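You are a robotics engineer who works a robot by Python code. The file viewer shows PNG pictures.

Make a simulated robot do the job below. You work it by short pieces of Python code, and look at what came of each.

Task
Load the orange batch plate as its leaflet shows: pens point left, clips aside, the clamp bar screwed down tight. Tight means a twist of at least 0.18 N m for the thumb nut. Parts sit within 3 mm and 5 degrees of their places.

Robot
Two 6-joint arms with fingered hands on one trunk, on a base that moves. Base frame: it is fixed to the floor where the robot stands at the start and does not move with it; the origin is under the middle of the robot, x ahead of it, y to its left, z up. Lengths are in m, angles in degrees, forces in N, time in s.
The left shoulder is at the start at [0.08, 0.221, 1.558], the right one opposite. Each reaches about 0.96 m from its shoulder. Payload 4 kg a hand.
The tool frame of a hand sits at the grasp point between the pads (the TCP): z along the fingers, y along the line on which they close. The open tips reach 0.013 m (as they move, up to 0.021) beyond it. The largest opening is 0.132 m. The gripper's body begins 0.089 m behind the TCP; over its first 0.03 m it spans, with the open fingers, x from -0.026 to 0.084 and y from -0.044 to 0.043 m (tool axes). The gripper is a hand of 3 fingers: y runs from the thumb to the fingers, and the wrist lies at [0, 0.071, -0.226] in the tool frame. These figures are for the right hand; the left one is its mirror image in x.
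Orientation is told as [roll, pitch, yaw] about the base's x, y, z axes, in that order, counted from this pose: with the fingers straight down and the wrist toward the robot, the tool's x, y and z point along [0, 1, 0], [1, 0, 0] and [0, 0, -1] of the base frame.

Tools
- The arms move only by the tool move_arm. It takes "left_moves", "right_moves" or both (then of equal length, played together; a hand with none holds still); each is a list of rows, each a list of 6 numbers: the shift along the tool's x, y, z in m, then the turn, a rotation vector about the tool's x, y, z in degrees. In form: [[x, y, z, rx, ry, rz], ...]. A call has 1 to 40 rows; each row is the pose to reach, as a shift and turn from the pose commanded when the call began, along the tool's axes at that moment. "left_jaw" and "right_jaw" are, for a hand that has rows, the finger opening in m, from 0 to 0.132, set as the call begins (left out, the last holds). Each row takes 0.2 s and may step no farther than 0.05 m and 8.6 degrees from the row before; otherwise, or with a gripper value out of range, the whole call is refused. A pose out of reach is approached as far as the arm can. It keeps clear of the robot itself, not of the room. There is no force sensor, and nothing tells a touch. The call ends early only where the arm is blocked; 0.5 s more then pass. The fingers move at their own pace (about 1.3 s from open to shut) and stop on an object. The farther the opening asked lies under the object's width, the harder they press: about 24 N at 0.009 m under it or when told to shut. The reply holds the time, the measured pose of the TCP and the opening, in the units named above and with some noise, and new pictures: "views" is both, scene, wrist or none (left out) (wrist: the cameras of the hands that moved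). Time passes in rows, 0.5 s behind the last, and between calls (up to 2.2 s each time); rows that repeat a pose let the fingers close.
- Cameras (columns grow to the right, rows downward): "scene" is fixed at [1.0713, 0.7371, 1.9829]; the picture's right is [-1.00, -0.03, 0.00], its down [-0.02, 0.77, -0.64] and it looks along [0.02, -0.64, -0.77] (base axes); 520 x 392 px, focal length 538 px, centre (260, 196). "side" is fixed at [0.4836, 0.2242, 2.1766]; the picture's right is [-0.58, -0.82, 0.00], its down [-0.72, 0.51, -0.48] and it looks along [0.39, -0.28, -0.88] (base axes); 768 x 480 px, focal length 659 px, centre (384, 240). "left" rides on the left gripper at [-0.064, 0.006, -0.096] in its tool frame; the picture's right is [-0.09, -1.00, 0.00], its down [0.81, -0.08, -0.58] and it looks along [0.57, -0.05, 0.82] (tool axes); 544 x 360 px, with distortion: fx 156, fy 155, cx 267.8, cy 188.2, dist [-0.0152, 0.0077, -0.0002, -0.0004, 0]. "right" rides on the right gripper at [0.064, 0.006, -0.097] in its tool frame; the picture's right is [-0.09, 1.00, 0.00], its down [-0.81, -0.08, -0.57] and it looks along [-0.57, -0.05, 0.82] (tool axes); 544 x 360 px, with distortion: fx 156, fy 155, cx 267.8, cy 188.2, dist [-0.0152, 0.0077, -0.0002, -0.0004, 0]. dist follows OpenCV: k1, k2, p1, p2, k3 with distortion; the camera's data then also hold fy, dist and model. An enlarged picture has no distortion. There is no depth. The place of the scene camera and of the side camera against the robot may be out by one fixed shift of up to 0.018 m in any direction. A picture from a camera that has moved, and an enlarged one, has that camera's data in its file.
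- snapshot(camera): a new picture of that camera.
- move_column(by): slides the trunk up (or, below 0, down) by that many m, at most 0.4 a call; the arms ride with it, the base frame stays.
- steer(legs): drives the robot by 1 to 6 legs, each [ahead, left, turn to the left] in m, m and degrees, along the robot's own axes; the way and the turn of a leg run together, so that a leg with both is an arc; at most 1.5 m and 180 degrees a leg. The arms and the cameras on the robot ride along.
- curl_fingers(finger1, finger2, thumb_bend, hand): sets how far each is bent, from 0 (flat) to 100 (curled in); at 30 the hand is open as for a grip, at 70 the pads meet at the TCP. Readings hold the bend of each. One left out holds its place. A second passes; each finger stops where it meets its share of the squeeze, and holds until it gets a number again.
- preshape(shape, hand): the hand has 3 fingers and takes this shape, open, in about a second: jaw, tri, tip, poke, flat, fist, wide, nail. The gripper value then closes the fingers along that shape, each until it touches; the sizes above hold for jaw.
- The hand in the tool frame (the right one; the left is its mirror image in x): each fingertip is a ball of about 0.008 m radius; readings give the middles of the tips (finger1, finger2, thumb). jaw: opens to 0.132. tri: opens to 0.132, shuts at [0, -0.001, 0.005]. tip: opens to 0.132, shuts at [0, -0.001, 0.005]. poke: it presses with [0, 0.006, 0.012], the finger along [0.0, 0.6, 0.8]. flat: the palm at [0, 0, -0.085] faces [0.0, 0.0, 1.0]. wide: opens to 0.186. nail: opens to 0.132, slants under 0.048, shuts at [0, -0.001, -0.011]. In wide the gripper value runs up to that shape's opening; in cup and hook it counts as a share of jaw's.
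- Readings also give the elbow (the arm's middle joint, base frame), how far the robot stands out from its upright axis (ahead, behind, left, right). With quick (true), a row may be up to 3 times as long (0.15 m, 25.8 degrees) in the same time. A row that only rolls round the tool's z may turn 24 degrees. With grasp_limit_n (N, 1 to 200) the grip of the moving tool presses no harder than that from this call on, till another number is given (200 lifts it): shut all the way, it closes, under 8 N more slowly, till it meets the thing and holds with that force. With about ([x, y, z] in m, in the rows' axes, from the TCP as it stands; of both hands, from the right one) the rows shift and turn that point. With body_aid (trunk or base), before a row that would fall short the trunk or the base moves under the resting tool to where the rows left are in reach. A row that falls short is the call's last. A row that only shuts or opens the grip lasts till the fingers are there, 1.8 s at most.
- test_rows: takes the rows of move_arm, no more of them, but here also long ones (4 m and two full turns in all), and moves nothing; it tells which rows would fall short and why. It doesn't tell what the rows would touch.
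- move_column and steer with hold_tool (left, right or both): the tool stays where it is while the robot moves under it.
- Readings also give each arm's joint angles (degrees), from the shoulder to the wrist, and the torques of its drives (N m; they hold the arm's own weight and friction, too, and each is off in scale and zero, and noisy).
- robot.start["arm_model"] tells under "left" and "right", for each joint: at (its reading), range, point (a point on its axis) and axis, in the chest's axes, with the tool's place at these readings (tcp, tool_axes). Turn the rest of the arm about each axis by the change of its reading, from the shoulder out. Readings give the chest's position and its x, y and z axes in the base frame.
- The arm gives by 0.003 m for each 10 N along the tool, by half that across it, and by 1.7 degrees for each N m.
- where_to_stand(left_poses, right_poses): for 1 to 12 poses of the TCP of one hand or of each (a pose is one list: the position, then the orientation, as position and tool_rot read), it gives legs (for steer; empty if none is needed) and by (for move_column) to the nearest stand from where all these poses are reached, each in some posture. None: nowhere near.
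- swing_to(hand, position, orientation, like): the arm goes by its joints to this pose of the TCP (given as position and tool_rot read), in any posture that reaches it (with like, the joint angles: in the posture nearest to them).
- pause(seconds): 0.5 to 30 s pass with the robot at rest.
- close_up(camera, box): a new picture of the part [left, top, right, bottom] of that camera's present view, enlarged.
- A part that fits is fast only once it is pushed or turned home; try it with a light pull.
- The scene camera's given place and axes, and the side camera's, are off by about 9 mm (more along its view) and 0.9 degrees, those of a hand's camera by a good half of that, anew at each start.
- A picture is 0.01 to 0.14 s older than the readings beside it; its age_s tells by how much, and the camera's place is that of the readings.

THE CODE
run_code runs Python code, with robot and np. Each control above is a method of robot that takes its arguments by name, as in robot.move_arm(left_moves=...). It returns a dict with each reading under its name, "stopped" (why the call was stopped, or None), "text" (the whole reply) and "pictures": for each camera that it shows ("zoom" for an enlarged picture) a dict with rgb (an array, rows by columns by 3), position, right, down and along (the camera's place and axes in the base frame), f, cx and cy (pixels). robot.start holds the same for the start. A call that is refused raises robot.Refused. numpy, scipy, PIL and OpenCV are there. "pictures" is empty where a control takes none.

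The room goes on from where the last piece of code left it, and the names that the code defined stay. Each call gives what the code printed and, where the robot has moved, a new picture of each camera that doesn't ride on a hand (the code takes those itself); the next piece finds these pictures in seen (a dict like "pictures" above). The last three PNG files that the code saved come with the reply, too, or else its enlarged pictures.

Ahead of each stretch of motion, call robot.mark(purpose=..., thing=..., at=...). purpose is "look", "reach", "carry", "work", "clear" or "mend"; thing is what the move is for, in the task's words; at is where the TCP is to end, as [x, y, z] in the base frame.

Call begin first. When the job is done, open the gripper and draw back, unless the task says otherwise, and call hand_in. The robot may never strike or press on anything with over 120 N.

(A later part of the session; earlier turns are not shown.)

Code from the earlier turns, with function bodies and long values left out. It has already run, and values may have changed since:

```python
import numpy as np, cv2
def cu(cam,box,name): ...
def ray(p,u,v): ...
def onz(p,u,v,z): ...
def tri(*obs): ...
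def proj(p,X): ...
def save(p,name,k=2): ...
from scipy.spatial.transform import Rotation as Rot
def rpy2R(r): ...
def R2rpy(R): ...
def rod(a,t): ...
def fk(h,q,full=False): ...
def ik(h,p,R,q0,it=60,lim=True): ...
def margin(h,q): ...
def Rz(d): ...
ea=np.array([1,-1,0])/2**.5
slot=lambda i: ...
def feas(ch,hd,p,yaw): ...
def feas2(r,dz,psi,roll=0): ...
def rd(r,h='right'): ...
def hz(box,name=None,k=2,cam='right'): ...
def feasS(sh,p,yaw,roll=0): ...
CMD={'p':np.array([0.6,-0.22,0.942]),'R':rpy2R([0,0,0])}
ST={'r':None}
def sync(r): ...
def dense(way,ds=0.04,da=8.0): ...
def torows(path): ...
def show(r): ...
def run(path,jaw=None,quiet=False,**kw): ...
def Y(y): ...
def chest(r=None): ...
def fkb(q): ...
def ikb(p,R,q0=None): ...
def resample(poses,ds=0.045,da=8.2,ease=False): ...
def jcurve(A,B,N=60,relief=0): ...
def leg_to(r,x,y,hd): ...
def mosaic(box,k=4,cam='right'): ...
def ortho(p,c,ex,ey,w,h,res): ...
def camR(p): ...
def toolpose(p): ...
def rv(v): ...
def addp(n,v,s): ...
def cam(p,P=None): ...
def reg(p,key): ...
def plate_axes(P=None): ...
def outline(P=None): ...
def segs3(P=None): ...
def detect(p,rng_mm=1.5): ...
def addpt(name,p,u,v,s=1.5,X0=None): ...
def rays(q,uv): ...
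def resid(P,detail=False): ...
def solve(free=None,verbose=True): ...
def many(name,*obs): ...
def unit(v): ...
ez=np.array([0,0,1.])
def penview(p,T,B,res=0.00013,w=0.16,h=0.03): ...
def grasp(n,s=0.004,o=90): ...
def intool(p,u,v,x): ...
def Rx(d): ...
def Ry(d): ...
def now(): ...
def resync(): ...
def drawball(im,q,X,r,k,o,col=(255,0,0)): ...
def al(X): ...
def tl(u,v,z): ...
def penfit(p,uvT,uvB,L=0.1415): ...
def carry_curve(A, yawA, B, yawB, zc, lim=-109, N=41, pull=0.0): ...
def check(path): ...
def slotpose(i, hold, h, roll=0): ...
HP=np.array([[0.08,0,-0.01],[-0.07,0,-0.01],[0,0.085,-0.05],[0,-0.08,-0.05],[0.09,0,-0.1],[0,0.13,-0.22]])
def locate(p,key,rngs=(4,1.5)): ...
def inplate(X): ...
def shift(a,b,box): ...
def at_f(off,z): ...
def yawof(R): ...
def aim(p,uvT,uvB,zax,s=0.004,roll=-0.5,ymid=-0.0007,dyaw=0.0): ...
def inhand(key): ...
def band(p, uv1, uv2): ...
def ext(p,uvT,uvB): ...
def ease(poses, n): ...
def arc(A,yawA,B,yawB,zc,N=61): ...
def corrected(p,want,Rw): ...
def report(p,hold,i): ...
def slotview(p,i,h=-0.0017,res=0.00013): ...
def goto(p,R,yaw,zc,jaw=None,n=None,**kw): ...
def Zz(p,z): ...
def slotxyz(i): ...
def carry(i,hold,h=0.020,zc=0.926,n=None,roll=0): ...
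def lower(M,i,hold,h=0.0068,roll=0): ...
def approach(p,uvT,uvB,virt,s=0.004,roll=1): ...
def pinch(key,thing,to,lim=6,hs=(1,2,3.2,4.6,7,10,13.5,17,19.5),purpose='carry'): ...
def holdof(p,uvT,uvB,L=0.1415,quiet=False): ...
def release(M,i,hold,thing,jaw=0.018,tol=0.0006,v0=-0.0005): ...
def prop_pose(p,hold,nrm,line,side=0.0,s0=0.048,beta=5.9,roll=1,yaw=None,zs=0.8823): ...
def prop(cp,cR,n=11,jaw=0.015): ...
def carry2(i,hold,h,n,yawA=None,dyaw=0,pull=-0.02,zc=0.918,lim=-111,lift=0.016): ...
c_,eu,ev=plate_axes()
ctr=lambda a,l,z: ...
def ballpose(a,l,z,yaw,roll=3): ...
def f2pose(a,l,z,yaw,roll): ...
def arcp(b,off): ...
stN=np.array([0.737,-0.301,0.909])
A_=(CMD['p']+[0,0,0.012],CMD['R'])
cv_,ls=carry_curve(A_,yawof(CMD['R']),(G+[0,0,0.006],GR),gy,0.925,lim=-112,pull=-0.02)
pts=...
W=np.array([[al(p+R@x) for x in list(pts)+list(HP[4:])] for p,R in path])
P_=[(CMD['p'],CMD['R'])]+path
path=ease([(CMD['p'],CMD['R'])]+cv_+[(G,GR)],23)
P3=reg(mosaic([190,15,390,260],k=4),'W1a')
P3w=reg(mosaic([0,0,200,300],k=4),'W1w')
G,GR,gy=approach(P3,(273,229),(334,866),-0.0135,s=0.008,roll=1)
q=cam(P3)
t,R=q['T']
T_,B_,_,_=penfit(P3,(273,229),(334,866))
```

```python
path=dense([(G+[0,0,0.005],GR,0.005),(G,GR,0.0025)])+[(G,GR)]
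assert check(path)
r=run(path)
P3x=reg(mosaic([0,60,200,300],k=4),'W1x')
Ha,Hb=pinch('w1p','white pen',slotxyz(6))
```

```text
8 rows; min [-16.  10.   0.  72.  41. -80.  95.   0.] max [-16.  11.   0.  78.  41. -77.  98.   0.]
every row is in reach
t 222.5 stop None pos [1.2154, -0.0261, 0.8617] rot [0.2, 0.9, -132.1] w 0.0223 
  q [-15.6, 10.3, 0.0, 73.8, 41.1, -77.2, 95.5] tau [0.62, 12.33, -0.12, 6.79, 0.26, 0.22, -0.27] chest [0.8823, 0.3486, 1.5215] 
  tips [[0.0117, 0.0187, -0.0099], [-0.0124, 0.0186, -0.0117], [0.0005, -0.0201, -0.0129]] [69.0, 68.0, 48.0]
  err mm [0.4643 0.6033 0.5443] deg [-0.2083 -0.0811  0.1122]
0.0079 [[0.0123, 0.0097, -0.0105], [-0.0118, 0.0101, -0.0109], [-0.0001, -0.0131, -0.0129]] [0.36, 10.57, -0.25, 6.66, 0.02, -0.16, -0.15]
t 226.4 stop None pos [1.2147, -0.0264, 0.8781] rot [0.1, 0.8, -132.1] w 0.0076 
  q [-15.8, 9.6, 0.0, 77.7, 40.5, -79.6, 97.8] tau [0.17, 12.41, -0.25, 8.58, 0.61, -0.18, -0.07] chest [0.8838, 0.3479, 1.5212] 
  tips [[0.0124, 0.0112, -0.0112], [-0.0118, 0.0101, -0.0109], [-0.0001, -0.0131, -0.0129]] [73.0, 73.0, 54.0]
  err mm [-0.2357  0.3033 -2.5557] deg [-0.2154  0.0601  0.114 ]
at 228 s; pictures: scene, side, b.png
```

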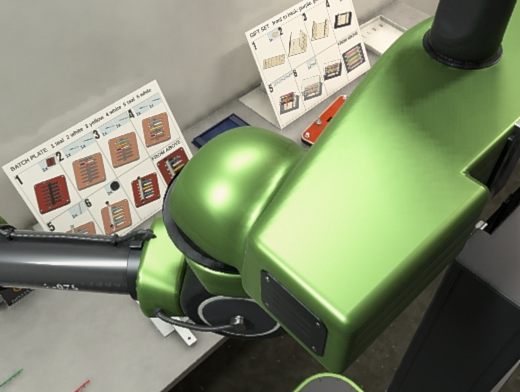

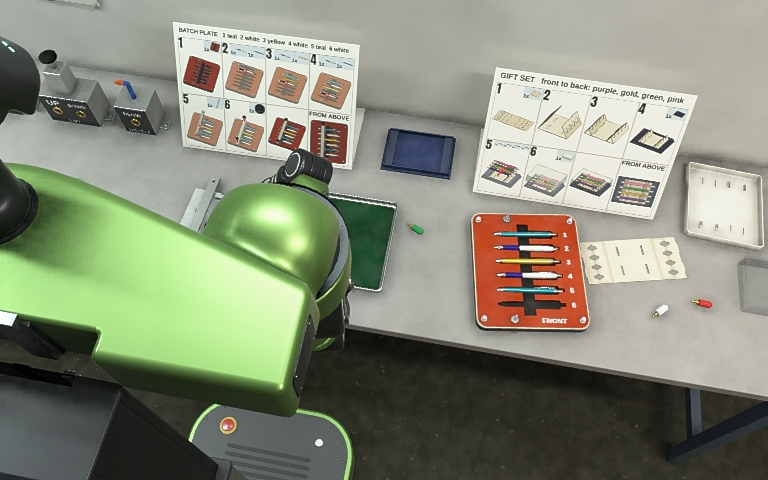

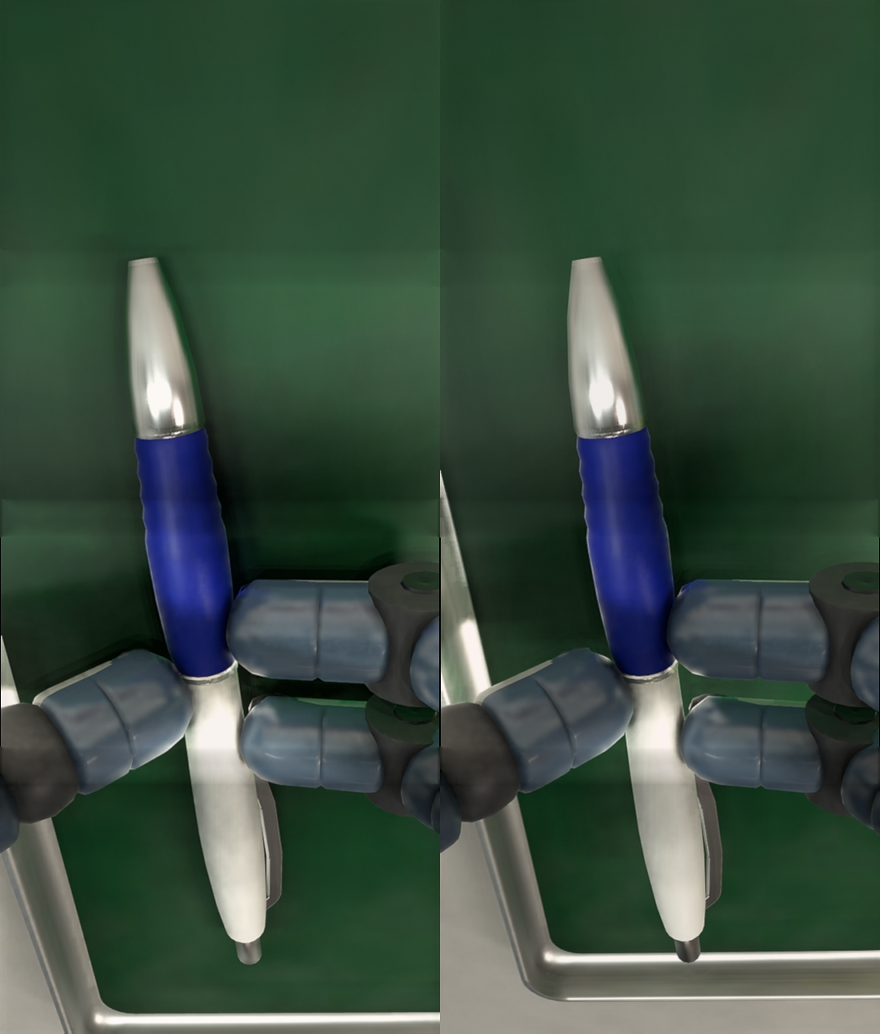

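```python
HOLD=holdof(Hb,(182.5,324),(311,1199))
S_=reg(dict(seen['side']),'side');qs=cam(S_)
print([al(onz(qs,u,v,0.862)).round(3) for u,v in [(183,147),(353,169),(396,203),(383,291)]])
cp,cR=prop_pose(Hb,HOLD,ea,0.978,side=0.012,s0=0.040,beta=7.0,yaw=-131,zs=0.8832)
print(al(cp),R2rpy(cR),al(CMD['p']),al(cp+cR@np.array([0.09,0,-0.1])))
```

```text
hold [ 61.2  -2.7 -11.4] [-80.3   0.9 -11.4]
[array([1.05 , 1.146, 0.862]), array([1.063, 0.723, 0.862]), array([0.987, 0.605, 0.862]), array([0.76 , 0.594, 0.862])]
ends [1.0084 0.8445 0.887 ] [0.8686 0.8314 0.8697]
[0.9517 0.8345 0.8702] [   6.9475    1.1485 -131.1272] [0.878  0.8402 0.8807] [1.0289 0.8375 0.9803]
at 228 s; pictures: none, as the robot has not moved
```

```python
prop(cp,cR,n=14,jaw=0.016)
Hd=inhand('w1d');save(Hd,'b.png',0.8);print(ST['r']['right_fingertips'],ST['r']['right_joint torques'])
P3y=reg(mosaic([0,100,200,330],k=4),'W1y');save(P3y,'a.png',1)
```

```text
14 rows; min [-15.  11.   0.  63.  41. -80.  87.   0.] max [-13.  19.   0.  77.  42. -73.  98.   0.]
every row is in reach
t 232.3 stop None pos [1.2628, -0.0813, 0.8698] rot [7.0, 0.9, -131.2] w 0.0076 
  q [-13.4, 17.8, 0.0, 64.6, 41.5, -72.6, 87.6] tau [-0.3, 14.4, -0.36, 6.73, 0.49, -0.09, -0.17] chest [0.8836, 0.3481, 1.5213] 
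  tips [[0.0118, 0.0099, -0.0118], [-0.0118, 0.0101, -0.0109], [-0.0001, -0.0131, -0.0129]] [73.0, 73.0, 54.0]
  err mm [-0.2187  1.5241 -0.364 ] deg [-0.2216  0.124  -0.0737]
[[0.0117, 0.0158, -0.0108], [-0.011, 0.0147, -0.0108], [0.0001, -0.0168, -0.0117]] [-0.29, 15.37, -0.08, 8.27, 0.61, -0.08, -0.15]
at 233 s; pictures: scene, side, b.png, a.png
```

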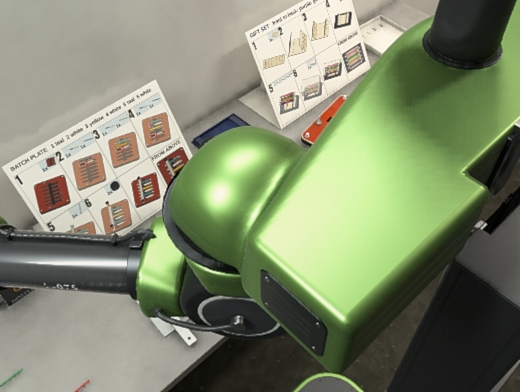

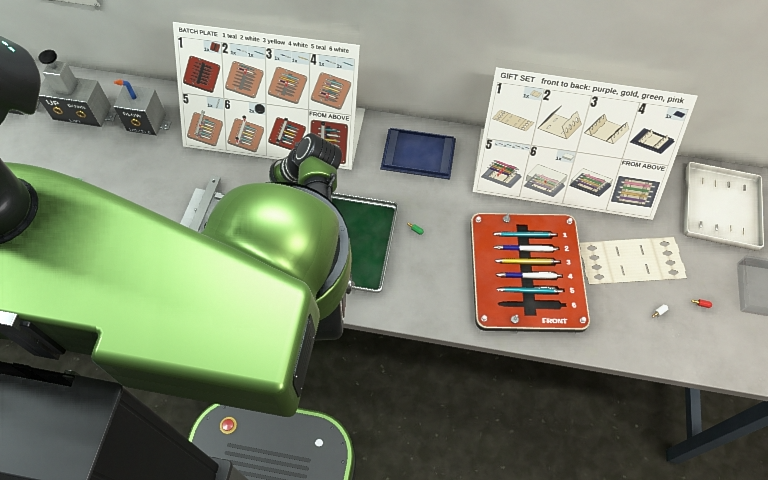

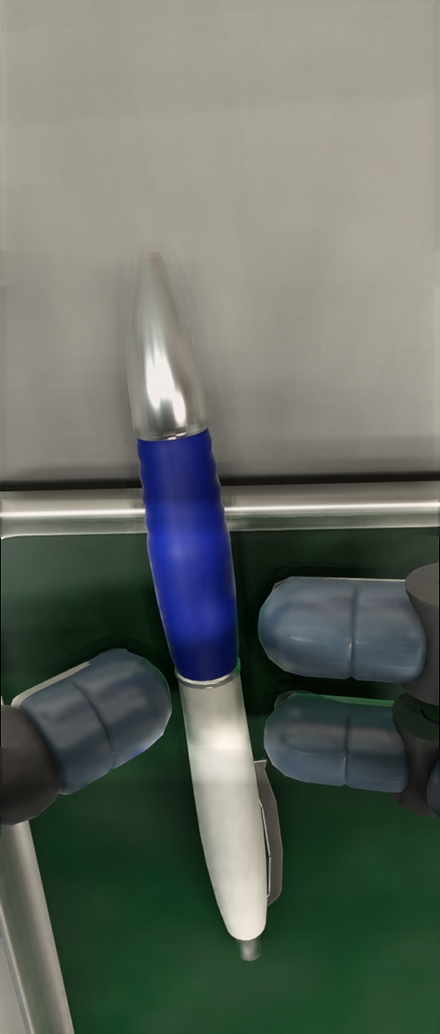

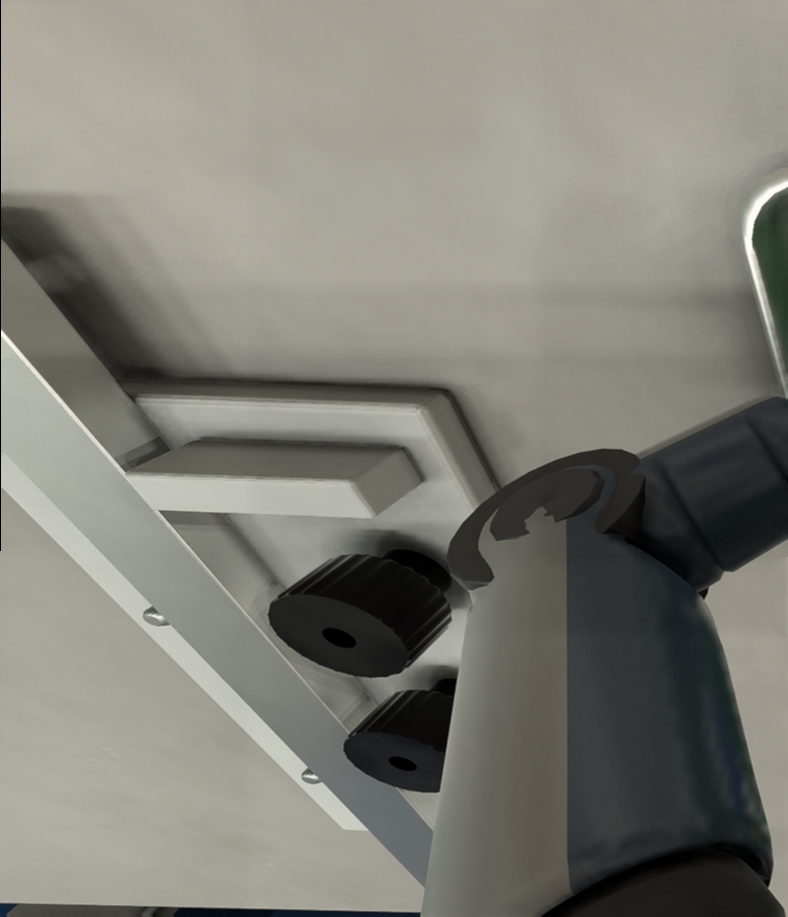

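```python
h_=holdof(Hd,(186,325),(312,1196));dz=0.0131+h_[0][2];print(dz)
Rc=CMD['R'];G=CMD['p']+Rc[:,2]*dz+Rc[:,1]*((h_[0][1]+h_[1][1])/2+0.0007)
r=run([(G,Rc),(G,Rc)],quiet=True);print(r['right_joint torques'])
Ha,Hb=pinch('w1q','white pen',slotxyz(6),hs=(2,5,10,16,22))
```

```text
hold [ 61.1  -2.4 -10.7] [-80.4   1.1 -10.7]
0.0023972940771666285
[-0.53, 15.8, -0.29, 7.86, 0.68, 0.0, -0.13]
0.0075 [[0.0118, 0.0114, -0.0121], [-0.0123, 0.012, -0.0107], [0.0007, -0.0128, -0.0113]] [-0.29, 15.53, -0.33, 8.16, 0.65, -0.03, -0.16]
t 237.4 stop None pos [1.2636, -0.0824, 0.889] rot [6.7, 0.9, -131.2] w 0.0075 
  q [-13.3, 17.2, 0.0, 68.7, 40.8, -75.5, 90.0] tau [-0.71, 16.09, -0.24, 8.73, 0.61, -0.1, -0.15] chest [0.8846, 0.3479, 1.5209] 
  tips [[0.0118, 0.0114, -0.0121], [-0.0123, 0.012, -0.0107], [0.0007, -0.0128, -0.0113]] [73.0, 73.0, 55.0]
  err mm [ 0.3534  0.604  -0.7841] deg [-0.0241  0.3499 -0.0683]
at 237 s; pictures: scene, side, b.png
```

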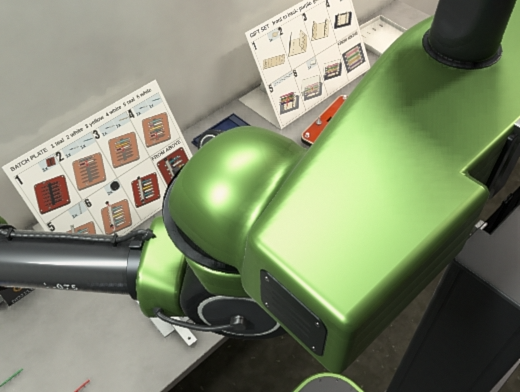

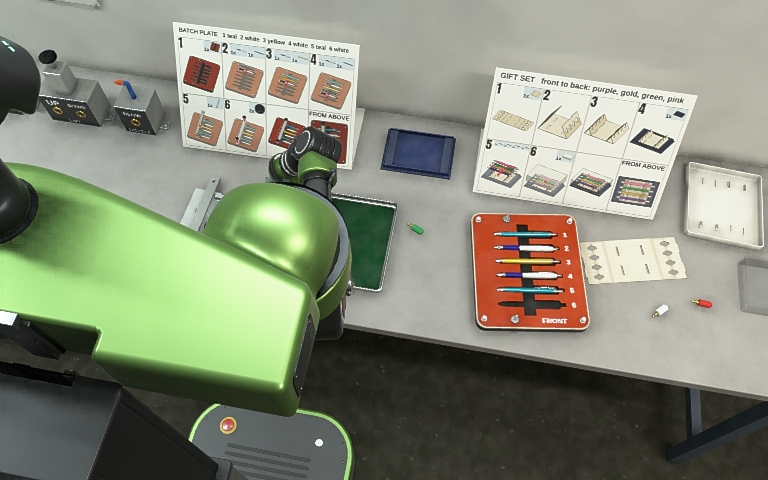

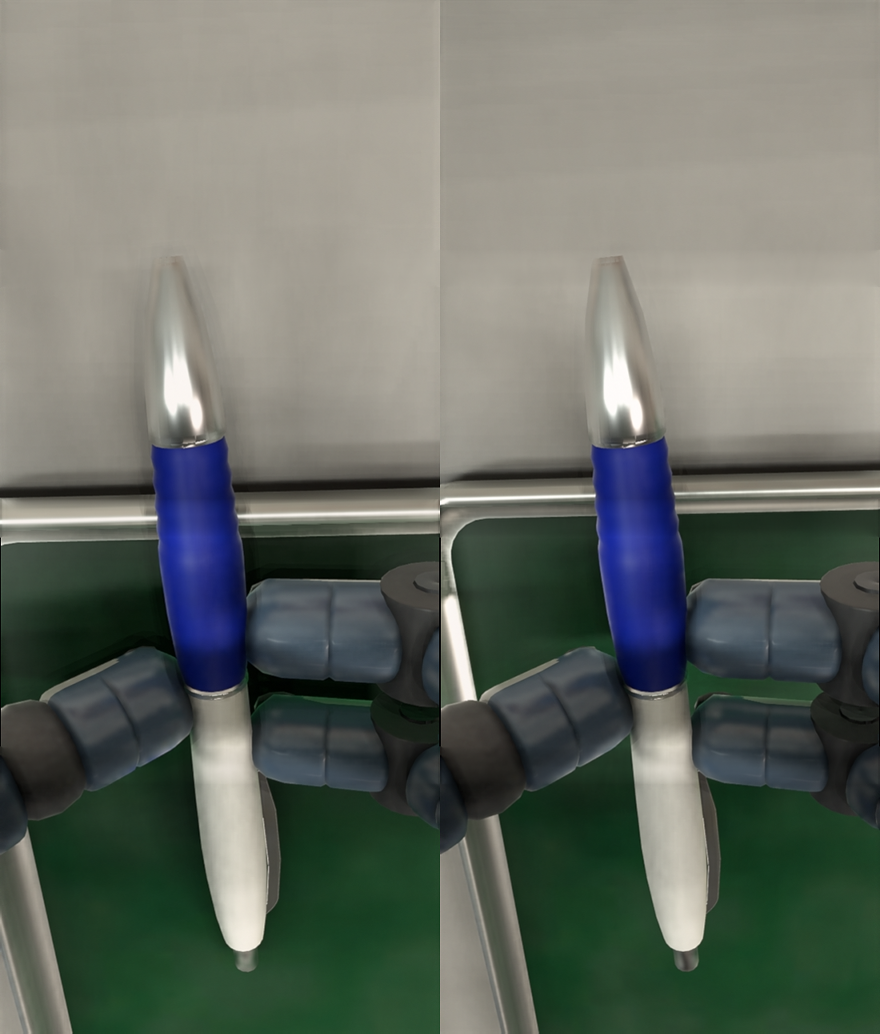

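```python
HOLD=holdof(Hb,(212.5,322.5),(307.5,1210))
P3z=reg(mosaic([0,100,200,330],k=4),'W1z')
path=carry2(6,HOLD,0.034,26,yawA=-131,dyaw=-360,pull=-0.0,zc=0.922,lift=0.012)
ok=check(path)
print([float(round(min(np.linalg.norm(p+R_@x-stN) for x in [HOLD[0]+(HOLD[1]-HOLD[0])*f for f in np.linspace(0,1,15)]+[np.array([0,-0.036,-0.02]),np.array([0,-0.08,-0.05])]),3)) for p,R_ in path])
P_=[(CMD['p'],CMD['R'])]+path
print(max(np.degrees(Rot.from_matrix(a[1].T@b[1]).magnitude()) for a,b in zip(P_[:-1],P_[1:])),max(np.linalg.norm(a[0]-b[0]) for a,b in zip(P_[:-1],P_[1:])))
```

```text
hold [ 61.    0.2 -13.5] [-80.5   0.1 -13.5]
-131 -35.57299863589333 [ 0.  0.  0.  0.  0.  0.  0.  0.  0.  1.  2.  4.  7. 10. 13. 16. 19. 21. 23. 24. 25. 26. 27. 27. 28. 28. 28. 28. 27. 27. 26. 25. 24. 23. 21. 19. 17.
 13.  7.  2.  0.]
max a [0.9553 0.9406 1.0292 0.9558 1.0108 0.8706] pen z [0.903 0.912 0.917 0.92  0.922 0.922 0.92  0.916 0.913 0.911 0.91  0.912 0.915 0.919 0.924 0.928 0.932 0.928 0.924 0.92  0.917 0.916 0.917 0.92
 0.92  0.918] 
l [0.83 0.82 0.79 0.76 0.72 0.69 0.66 0.63 0.61 0.58 0.55 0.52 0.49 0.46 0.43 0.4  0.38 0.35 0.32 0.3  0.27 0.25 0.23 0.22 0.21 0.2 ]
26 rows; min [ -13.   -1.    0.   61.  -32. -111.  -56.    0.] max [ 42.  24.   0.  98.  41. -77.  91.   0.]
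every row is in reach
[0.538, 0.525, 0.498, 0.466, 0.433, 0.401, 0.37, 0.341, 0.313, 0.285, 0.256, 0.227, 0.198, 0.17, 0.142, 0.117, 0.093, 0.074, 0.062, 0.061, 0.054, 0.031, 0.021, 0.025, 0.031, 0.034]
7.2883149499051925 0.02767483904583373
at 237 s; pictures: scene, side, 993_zoom.png, 994_zoom.png, 995_zoom.png
```

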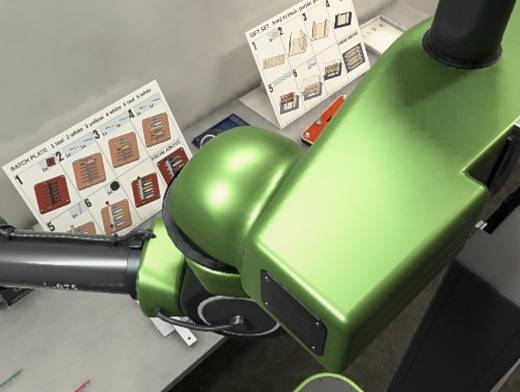

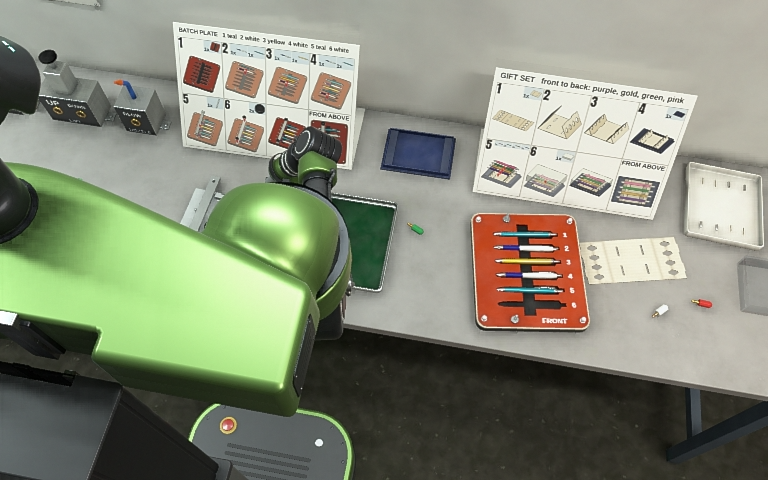

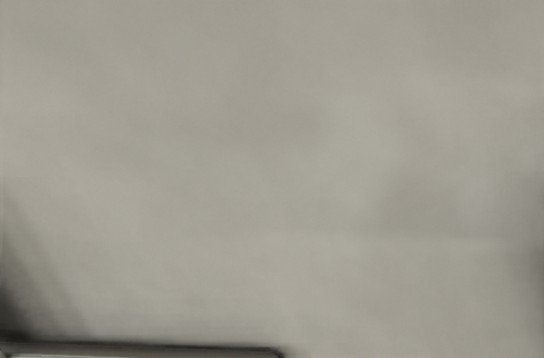

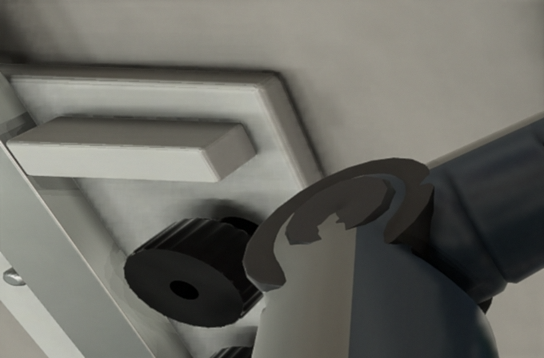

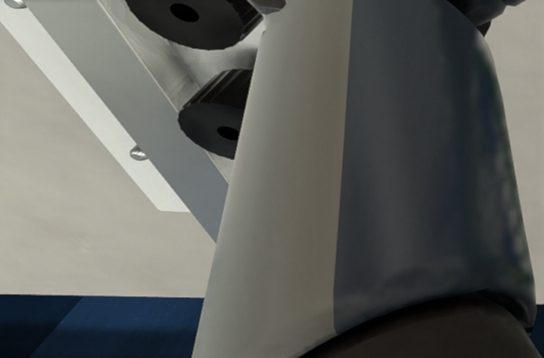

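```python
path=carry2(6,HOLD,0.038,26,yawA=-131,dyaw=-360,pull=-0.0,zc=0.931,lift=0.012)
ok=check(path)
th=[np.array([0,-0.012,-0.012])+f*np.array([0,-0.024,-0.008]) for f in (0,.5,1)]+[np.array([0,-0.036,-0.02])+f*np.array([0,-0.044,-0.03]) for f in (.25,.5,.75,1)]
dm=min(min(np.linalg.norm(p+R_@x-stN) for x in [HOLD[0]+(HOLD[1]-HOLD[0])*f for f in np.linspace(0,1,15)]+th) for p,R_ in path);print(dm)
if ok and dm>0.022:
    r=run(path)
    M=mosaic([130,15,420,275],k=5);locate(M,'S6_a');report(M,HOLD,6)
    q=cam(M);t,R=q['T']
    print([proj(q,t+R@x).round(1) for x in HOLD], M['rgb'].shape)
    save(M,'a.png',1)
```

```text
-131 -35.57299863589333 [ 0.  0.  0.  0.  0.  0.  0.  0.  1.  2.  3.  5.  8. 12. 15. 17. 20. 22. 24. 26. 27. 28. 29. 29. 29. 30. 30. 29. 29. 28. 28. 27. 25. 24. 22. 20. 18.
 14.  8.  3.  0.]
max a [0.9553 0.9406 1.0292 0.9552 1.0108 0.8706] pen z [0.903 0.914 0.921 0.926 0.929 0.929 0.926 0.922 0.919 0.918 0.918 0.92  0.923 0.928 0.932 0.937 0.94  0.936 0.931 0.927 0.924 0.921 0.923 0.925
 0.924 0.922] 
l [0.83 0.82 0.79 0.76 0.73 0.69 0.66 0.63 0.61 0.58 0.55 0.52 0.49 0.46 0.43 0.4  0.38 0.35 0.32 0.3  0.27 0.25 0.23 0.22 0.21 0.2 ]
26 rows; min [ -13.   -2.    0.   62.  -32. -112.  -56.    0.] max [ 42.  24.   0. 101.  41. -77.  91.   0.]
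every row is in reach
0.026325818452234903
t 243.1 stop None pos [0.7498, -0.3488, 0.9094] rot [-0.2, 0.1, -35.6] w 0.007 
  q [41.8, 23.8, 0.0, 62.8, -32.5, -110.6, -56.4] tau [0.03, 17.41, -0.11, 7.61, -0.35, -0.37, -0.2] chest [0.8822, 0.3451, 1.522] 
  tips [[0.0118, 0.0114, -0.0121], [-0.0123, 0.012, -0.0107], [0.0007, -0.0128, -0.0113]] [73.0, 73.0, 56.0]
  err mm [ 0.4859 -1.3512  1.0199] deg [-0.1045  0.1977 -0.0268]
S6_a edges 33 rms px 0.46 corr [ 1.42 -3.15 -0.49  3.21 -1.42  0.42]
tip [-69.7   2.1  38.9] button [71.8  2.1 38.9]
[array([632.1, 322.6]), array([ 727.1, 1210.1])] (1294, 1439, 3)
at 243 s; pictures: scene, side, a.png
```

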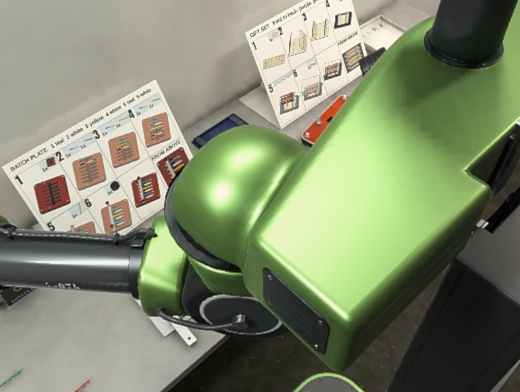

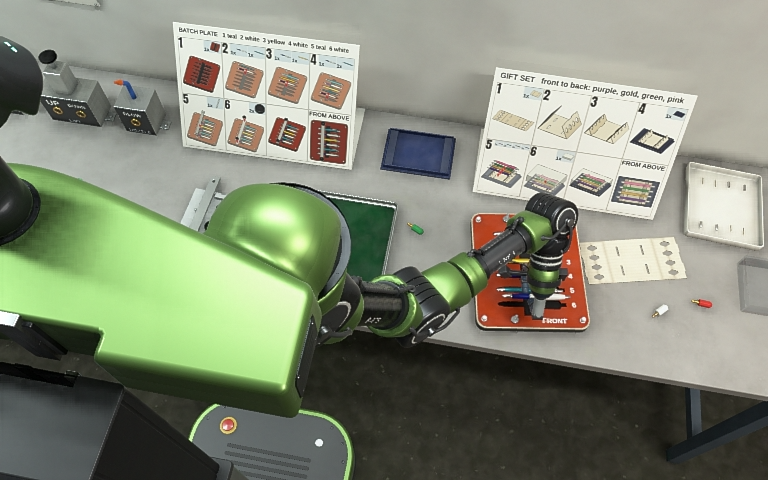

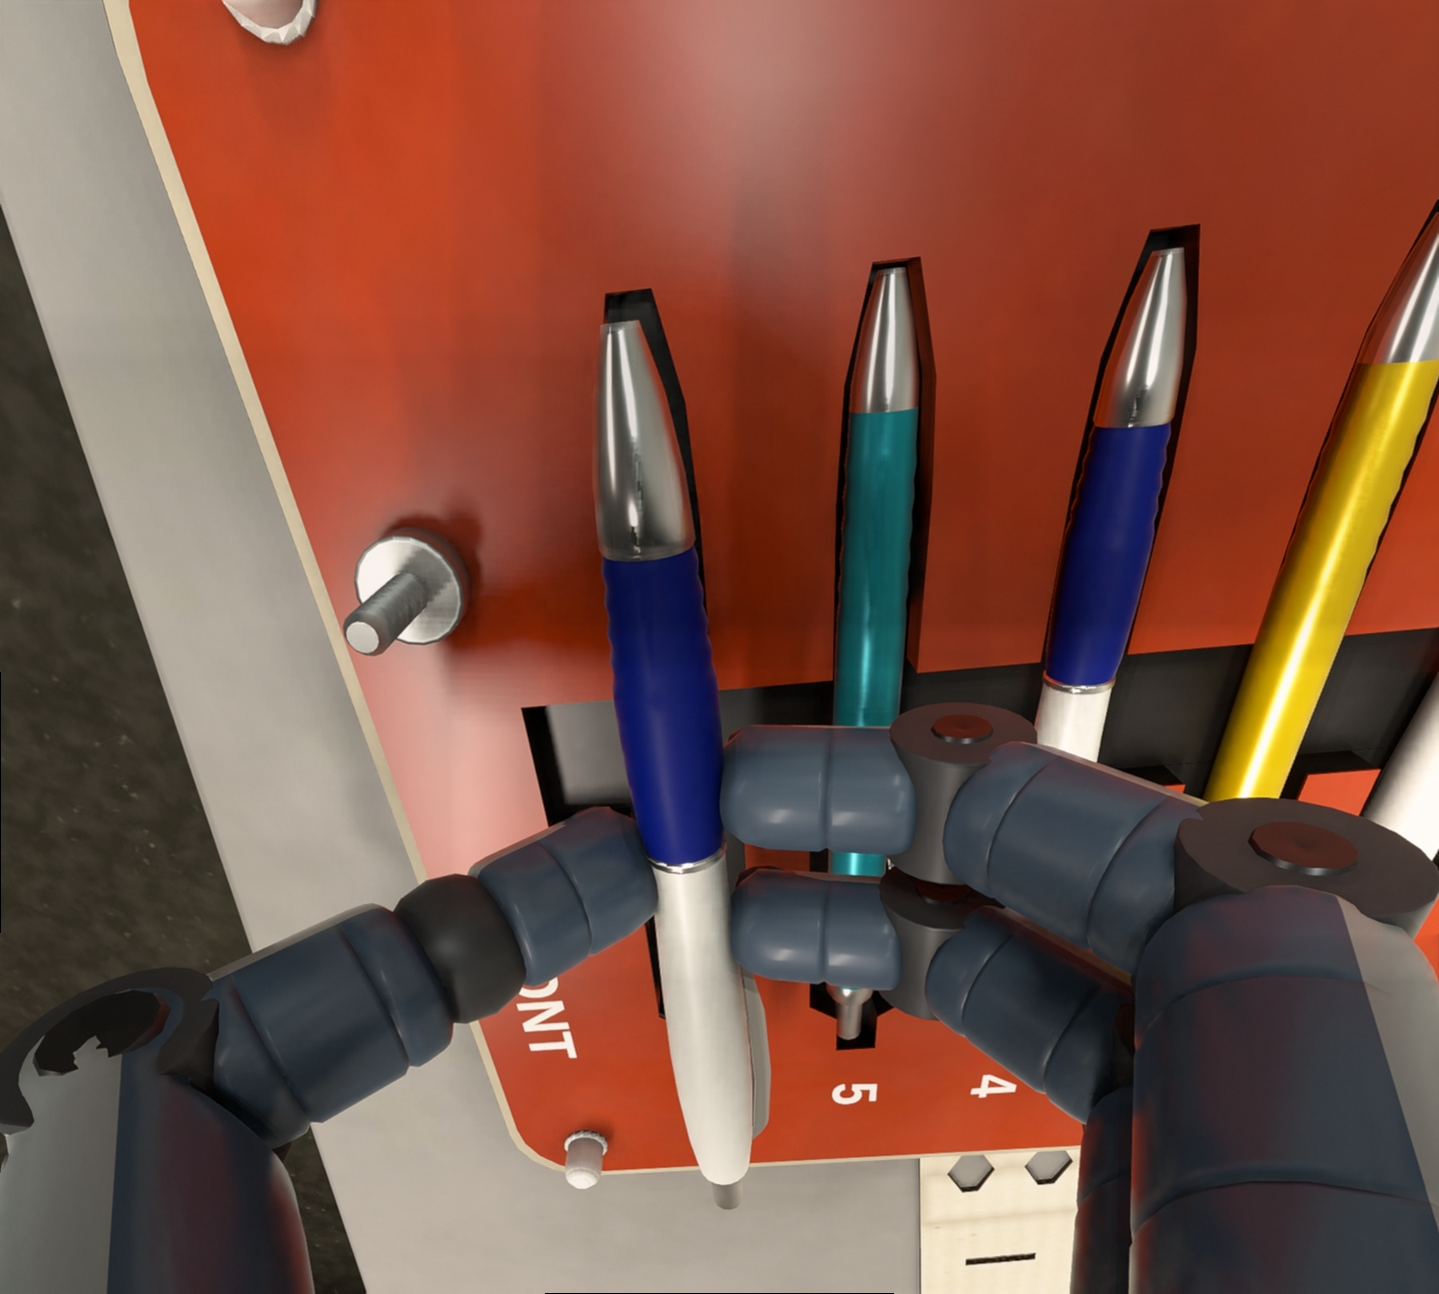

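```python
HOLD=holdof(M,(620,323),(728,1205));report(M,HOLD,6)
wp,wR,_=slotpose(6,HOLD,0.009);wp=wp+0.0011*eu-0.0002*ev
cp,cR=corrected(M,wp,wR)
pth=dense([(cp+[0,0,0.006],cR,0.006),(cp,cR,0.003)])+[(cp,cR)]
assert check(pth)
r=run(pth)
M=mosaic([130,15,420,275],k=5);locate(M,'S6_c');report(M,HOLD,6)
q=cam(M);t,R=q['T'];print([proj(q,t+R@x).round(1) for x in HOLD])
save(M,'a.png',1)
```

```text
hold [ 61.1  -1.  -12.5] [-80.4   0.3 -12.5]
tip [-69.8   1.   37.9] button [71.7  2.3 37.9]
corr mm [ -1.6   1.2 -28.9] [-0.03 -0.06 -0.54]
7 rows; min [  42.   24.    0.   56.  -32. -110.  -55.    0.] max [  42.   25.    0.   61.  -31. -106.  -53.    0.]
every row is in reach
t 244.8 stop None pos [0.7493, -0.3472, 0.8805] rot [-0.2, 0.2, -36.1] w 0.007 
  q [42.0, 24.8, 0.0, 56.3, -31.5, -106.2, -53.0] tau [-0.06, 17.52, -0.39, 7.37, -0.23, -0.41, -0.09] chest [0.8823, 0.3451, 1.522] 
  tips [[0.0118, 0.0114, -0.0121], [-0.0123, 0.012, -0.0107], [0.0007, -0.0128, -0.0113]] [73.0, 73.0, 56.0]
  err mm [ 1.5383 -0.9126  0.9962] deg [-0.0266  0.3095  0.0161]
S6_c edges 36 rms px 0.76 corr [ 0.32 -1.5   0.18  4.52  0.51  1.37]
tip [-70.7  -0.6   9.6] button [70.8 -0.5  9.6]
[array([620., 323.]), array([ 728., 1205.])]
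at 245 s; pictures: scene, side, a.png
```

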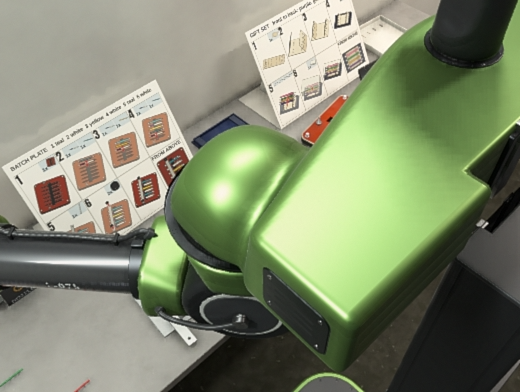

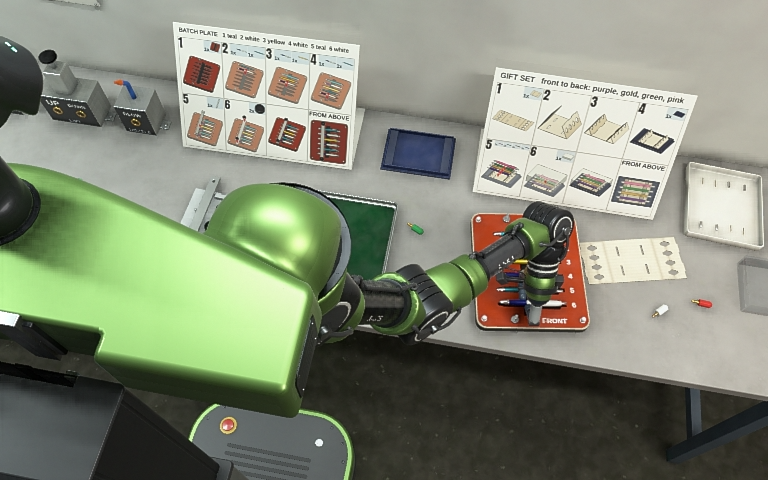

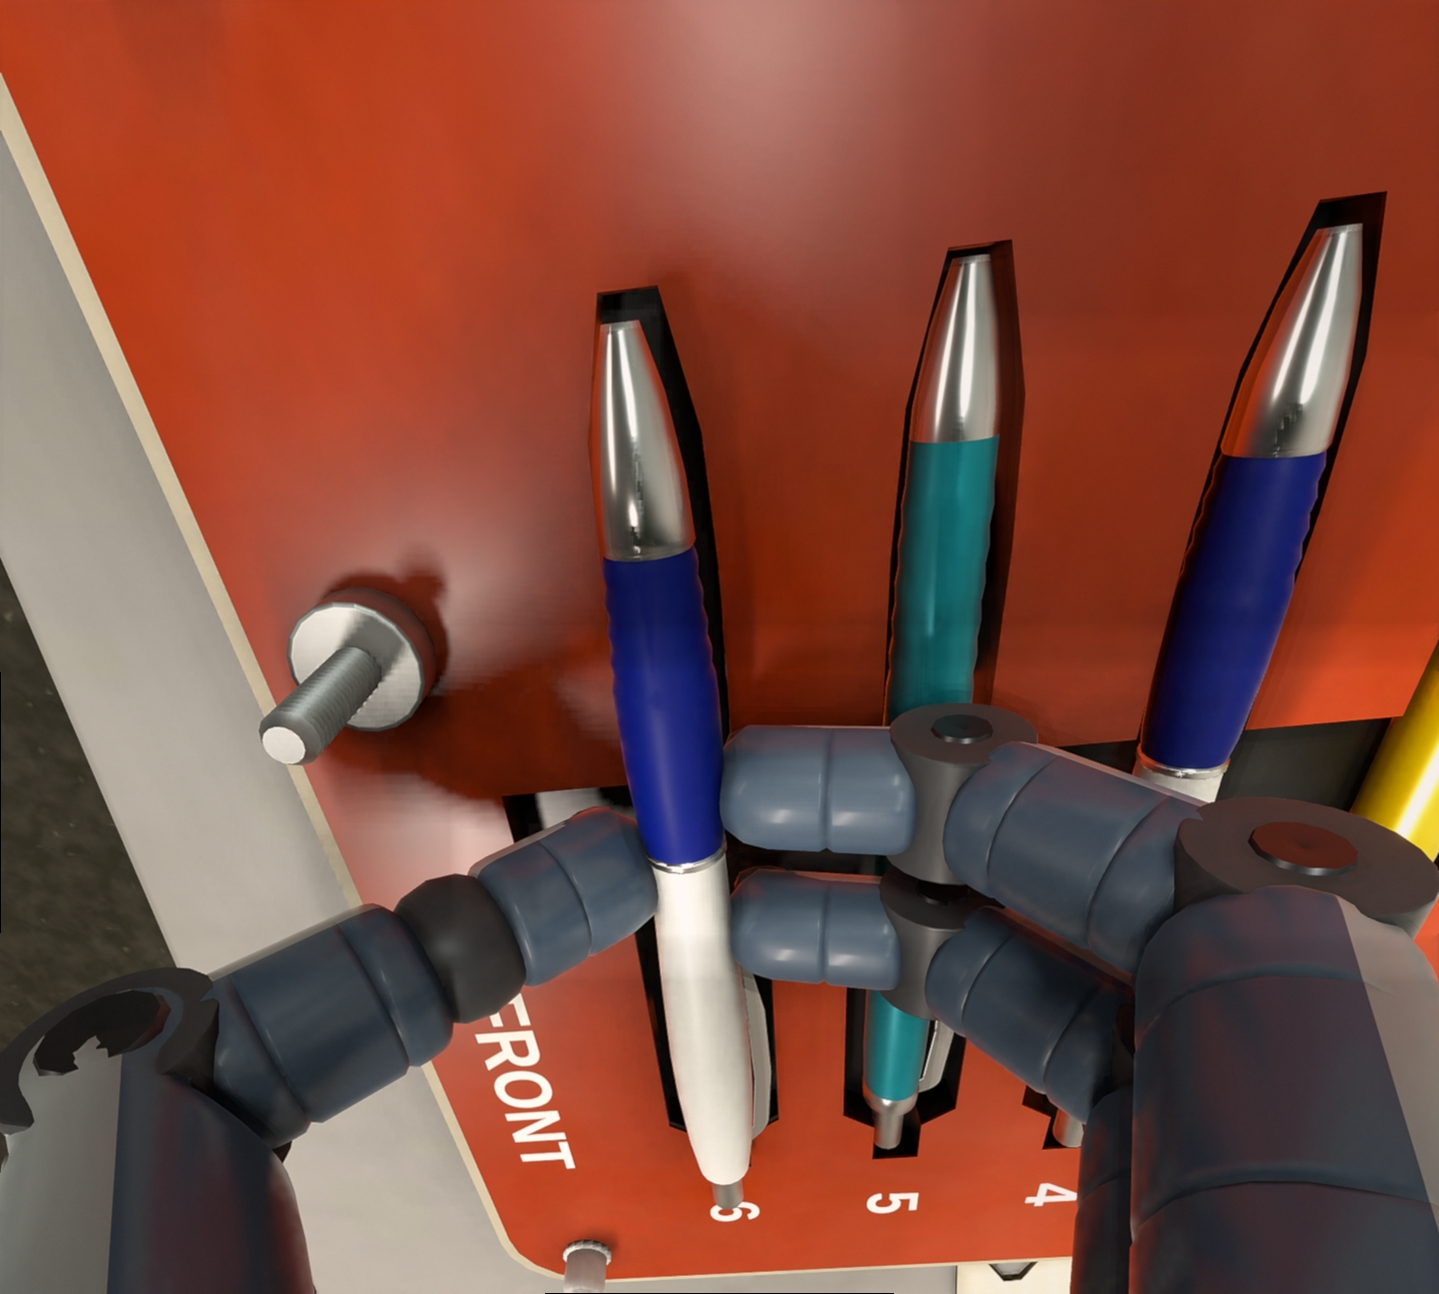

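```python
cp=CMD['p']+0.0008*eu+0.0003*ev-0.0006*ez
r=run([(cp,CMD['R'])],quiet=True)
r=run([(cp,CMD['R'])],jaw=0.019,quiet=True)
robot.mark(purpose='clear',thing='white pen',at=[float(cp[0]),float(cp[1]),float(cp[2]+0.033)])
r=run(dense([(cp+[0,0,0.033],CMD['R'],0.011)]))
M=mosaic([130,15,420,275],k=5);locate(M,'S6_e');M6=M
save(np.vstack([slotview(M,i) for i in (4,5,6)]),'b.png',1);save(M,'a.png',1)
```

```text
t 248.2 stop None pos [0.7486, -0.3471, 0.9108] rot [-0.3, 0.2, -36.1] w 0.0187 
  q [42.0, 23.5, 0.0, 63.3, -32.6, -111.0, -56.3] tau [0.58, 16.59, 0.01, 8.07, -0.37, -0.53, -0.17] chest [0.8824, 0.3451, 1.522] 
  tips [[0.0115, 0.0182, -0.0112], [-0.012, 0.0174, -0.0109], [0.0004, -0.0177, -0.012]] [70.0, 70.0, 49.0]
  err mm [ 1.0601  0.0125 -1.1038] deg [-0.1074  0.3685  0.0162]
S6_e edges 52 rms px 0.84 corr [ 0.83 -2.66  0.07  4.06 -2.35  3.18]
at 248 s; pictures: scene, side, b.png, a.png
```

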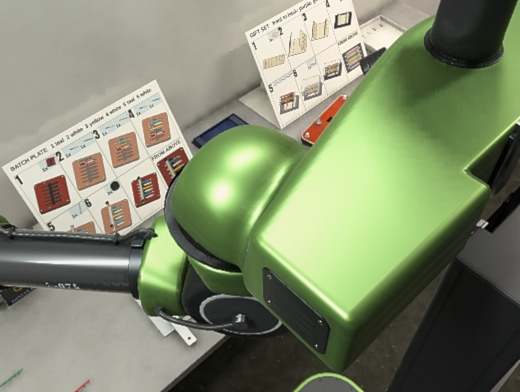

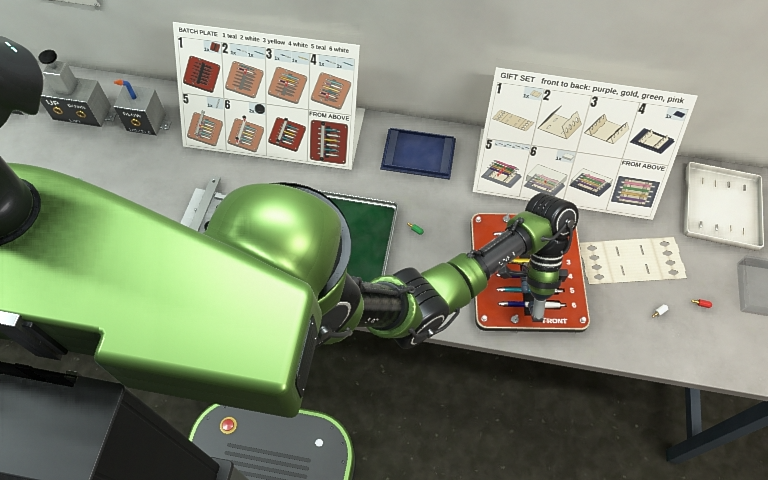

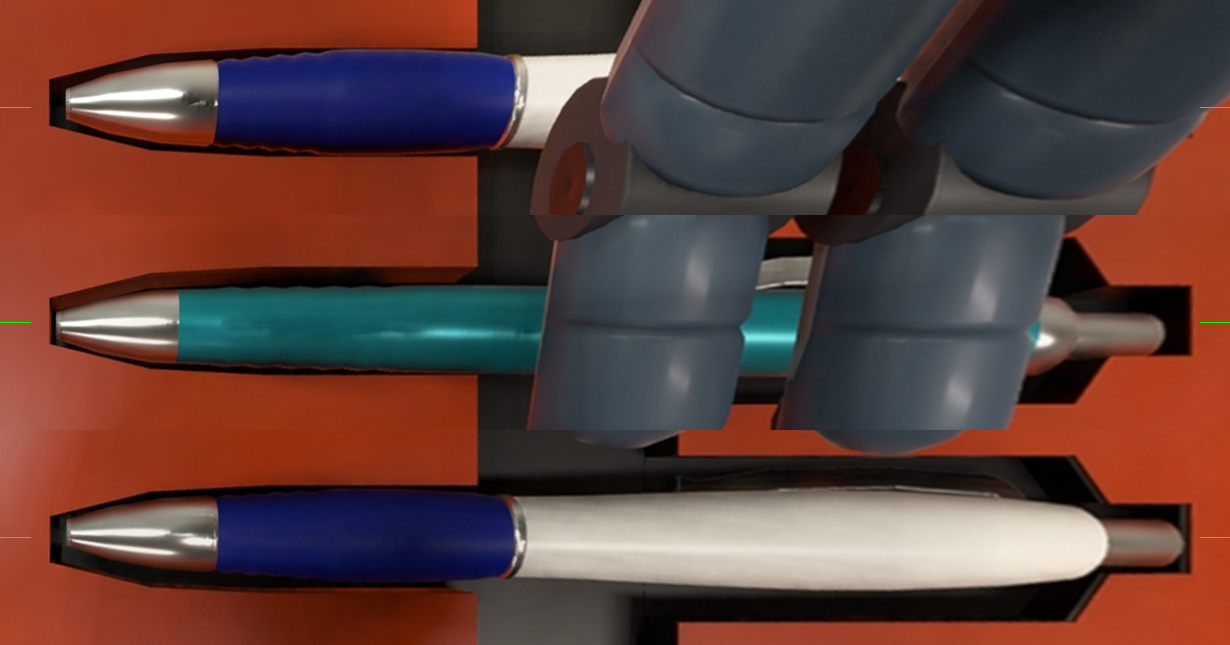

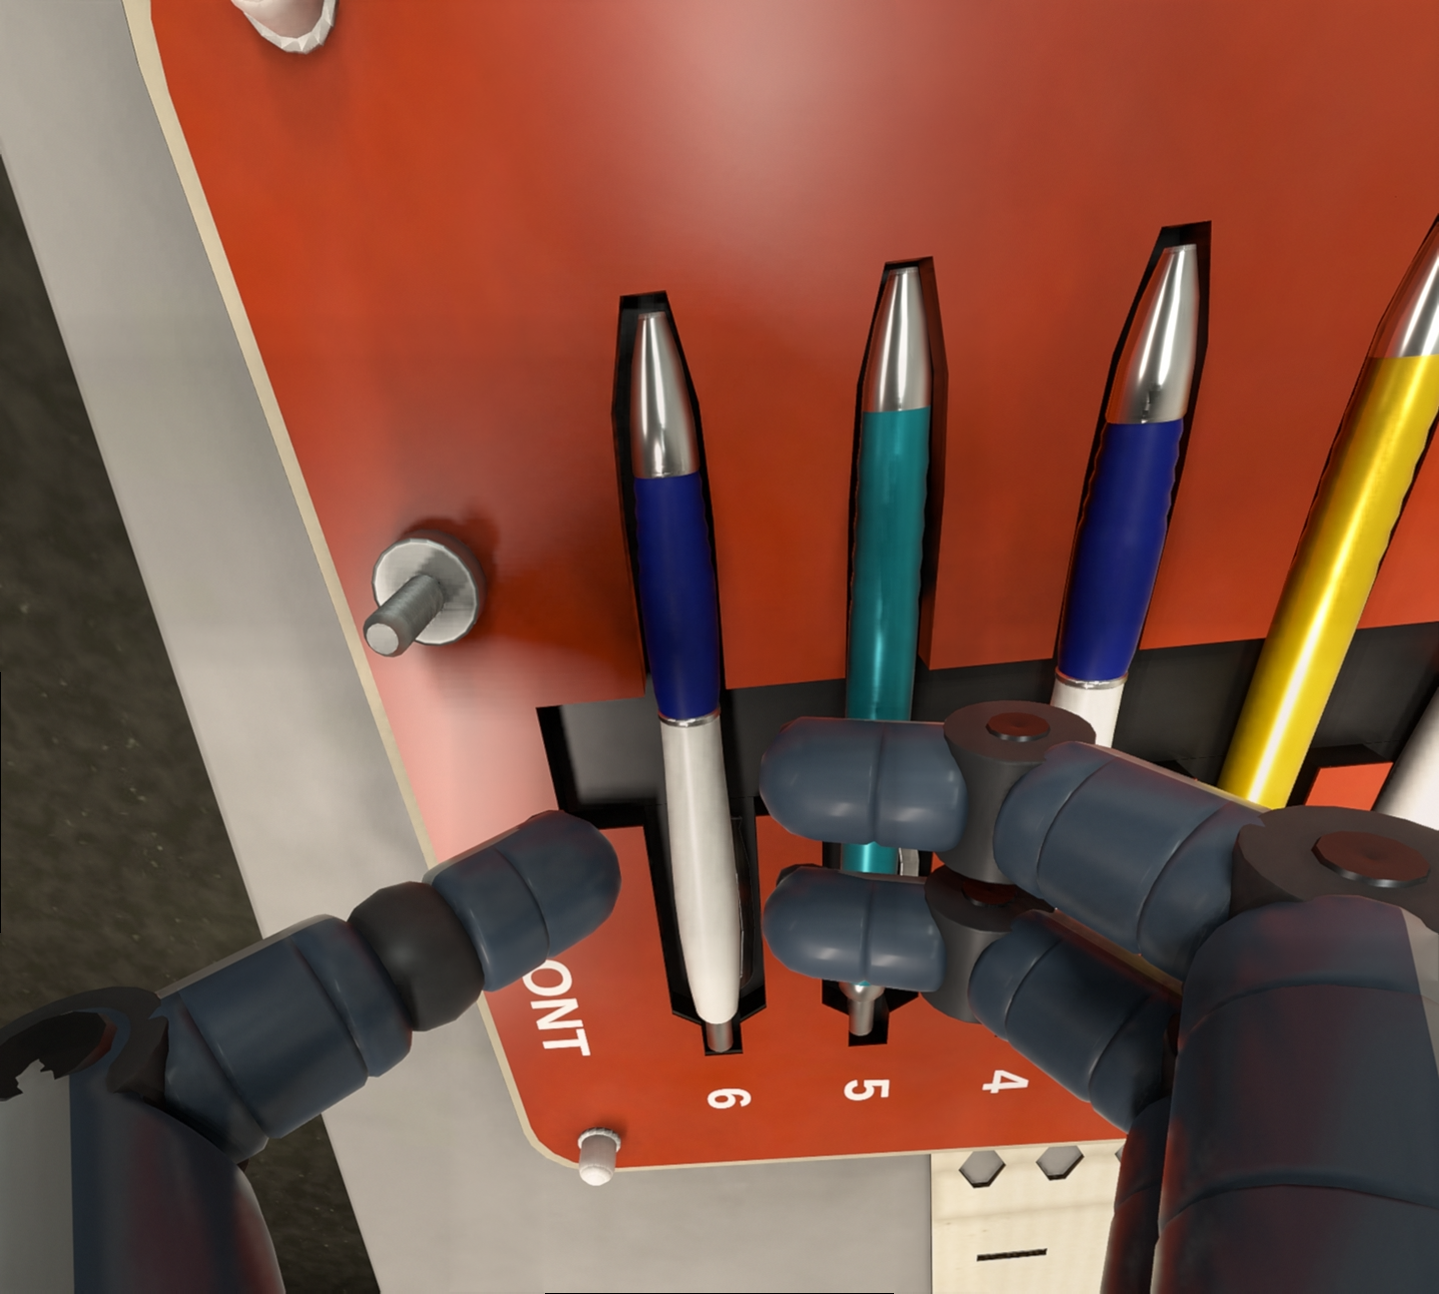

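```python
for k in ['M1','M1b','M2','M3','M4','W1','N1','N2','M6','H4']:
    p_=globals()[k];q_=cam(p_);print(k,p_['key'],inplate(q_['position']).round(0),round(yawof(q_['T'][1]),1),p_['rgb'].shape)
Zc=mosaic([262,168,312,232],k=6);Zc['key']='S6_e';Zc['tool']=M6['tool']
g=lambda im,ga=0.5:(255*(im/255.)**ga).astype(np.uint8)
save(g(Zc['rgb']),'a.png',2)
```

```text
M1 M1 [ 53.  80. 115.] 144.2 (1056, 995, 3)
M1b M1 [ 53.  80. 115.] 144.2 (390, 659, 3)
M2 M2 [ 58.  82. 108.] 145.0 (1294, 1019, 3)
M3 M3 [60. 79. 94.] 144.7 (1294, 921, 3)
M4 M4 [ 61.  81. 116.] 144.7 (1294, 921, 3)
W1 S3_55 [ 56.  12. 109.] 144.2 (474, 697, 3)
N1 N1 [-178.  163.  127.] -133.7 (956, 715, 3)
N2 N2 [-168.  158.   95.] -133.7 (975, 797, 3)
M6 S6_e [-69. -80. 123.] -36.1 (1294, 1439, 3)
H4 O2 [-165.  156.   87.] -135.1 (1292, 550, 3)
at 248 s; pictures: a.png
```

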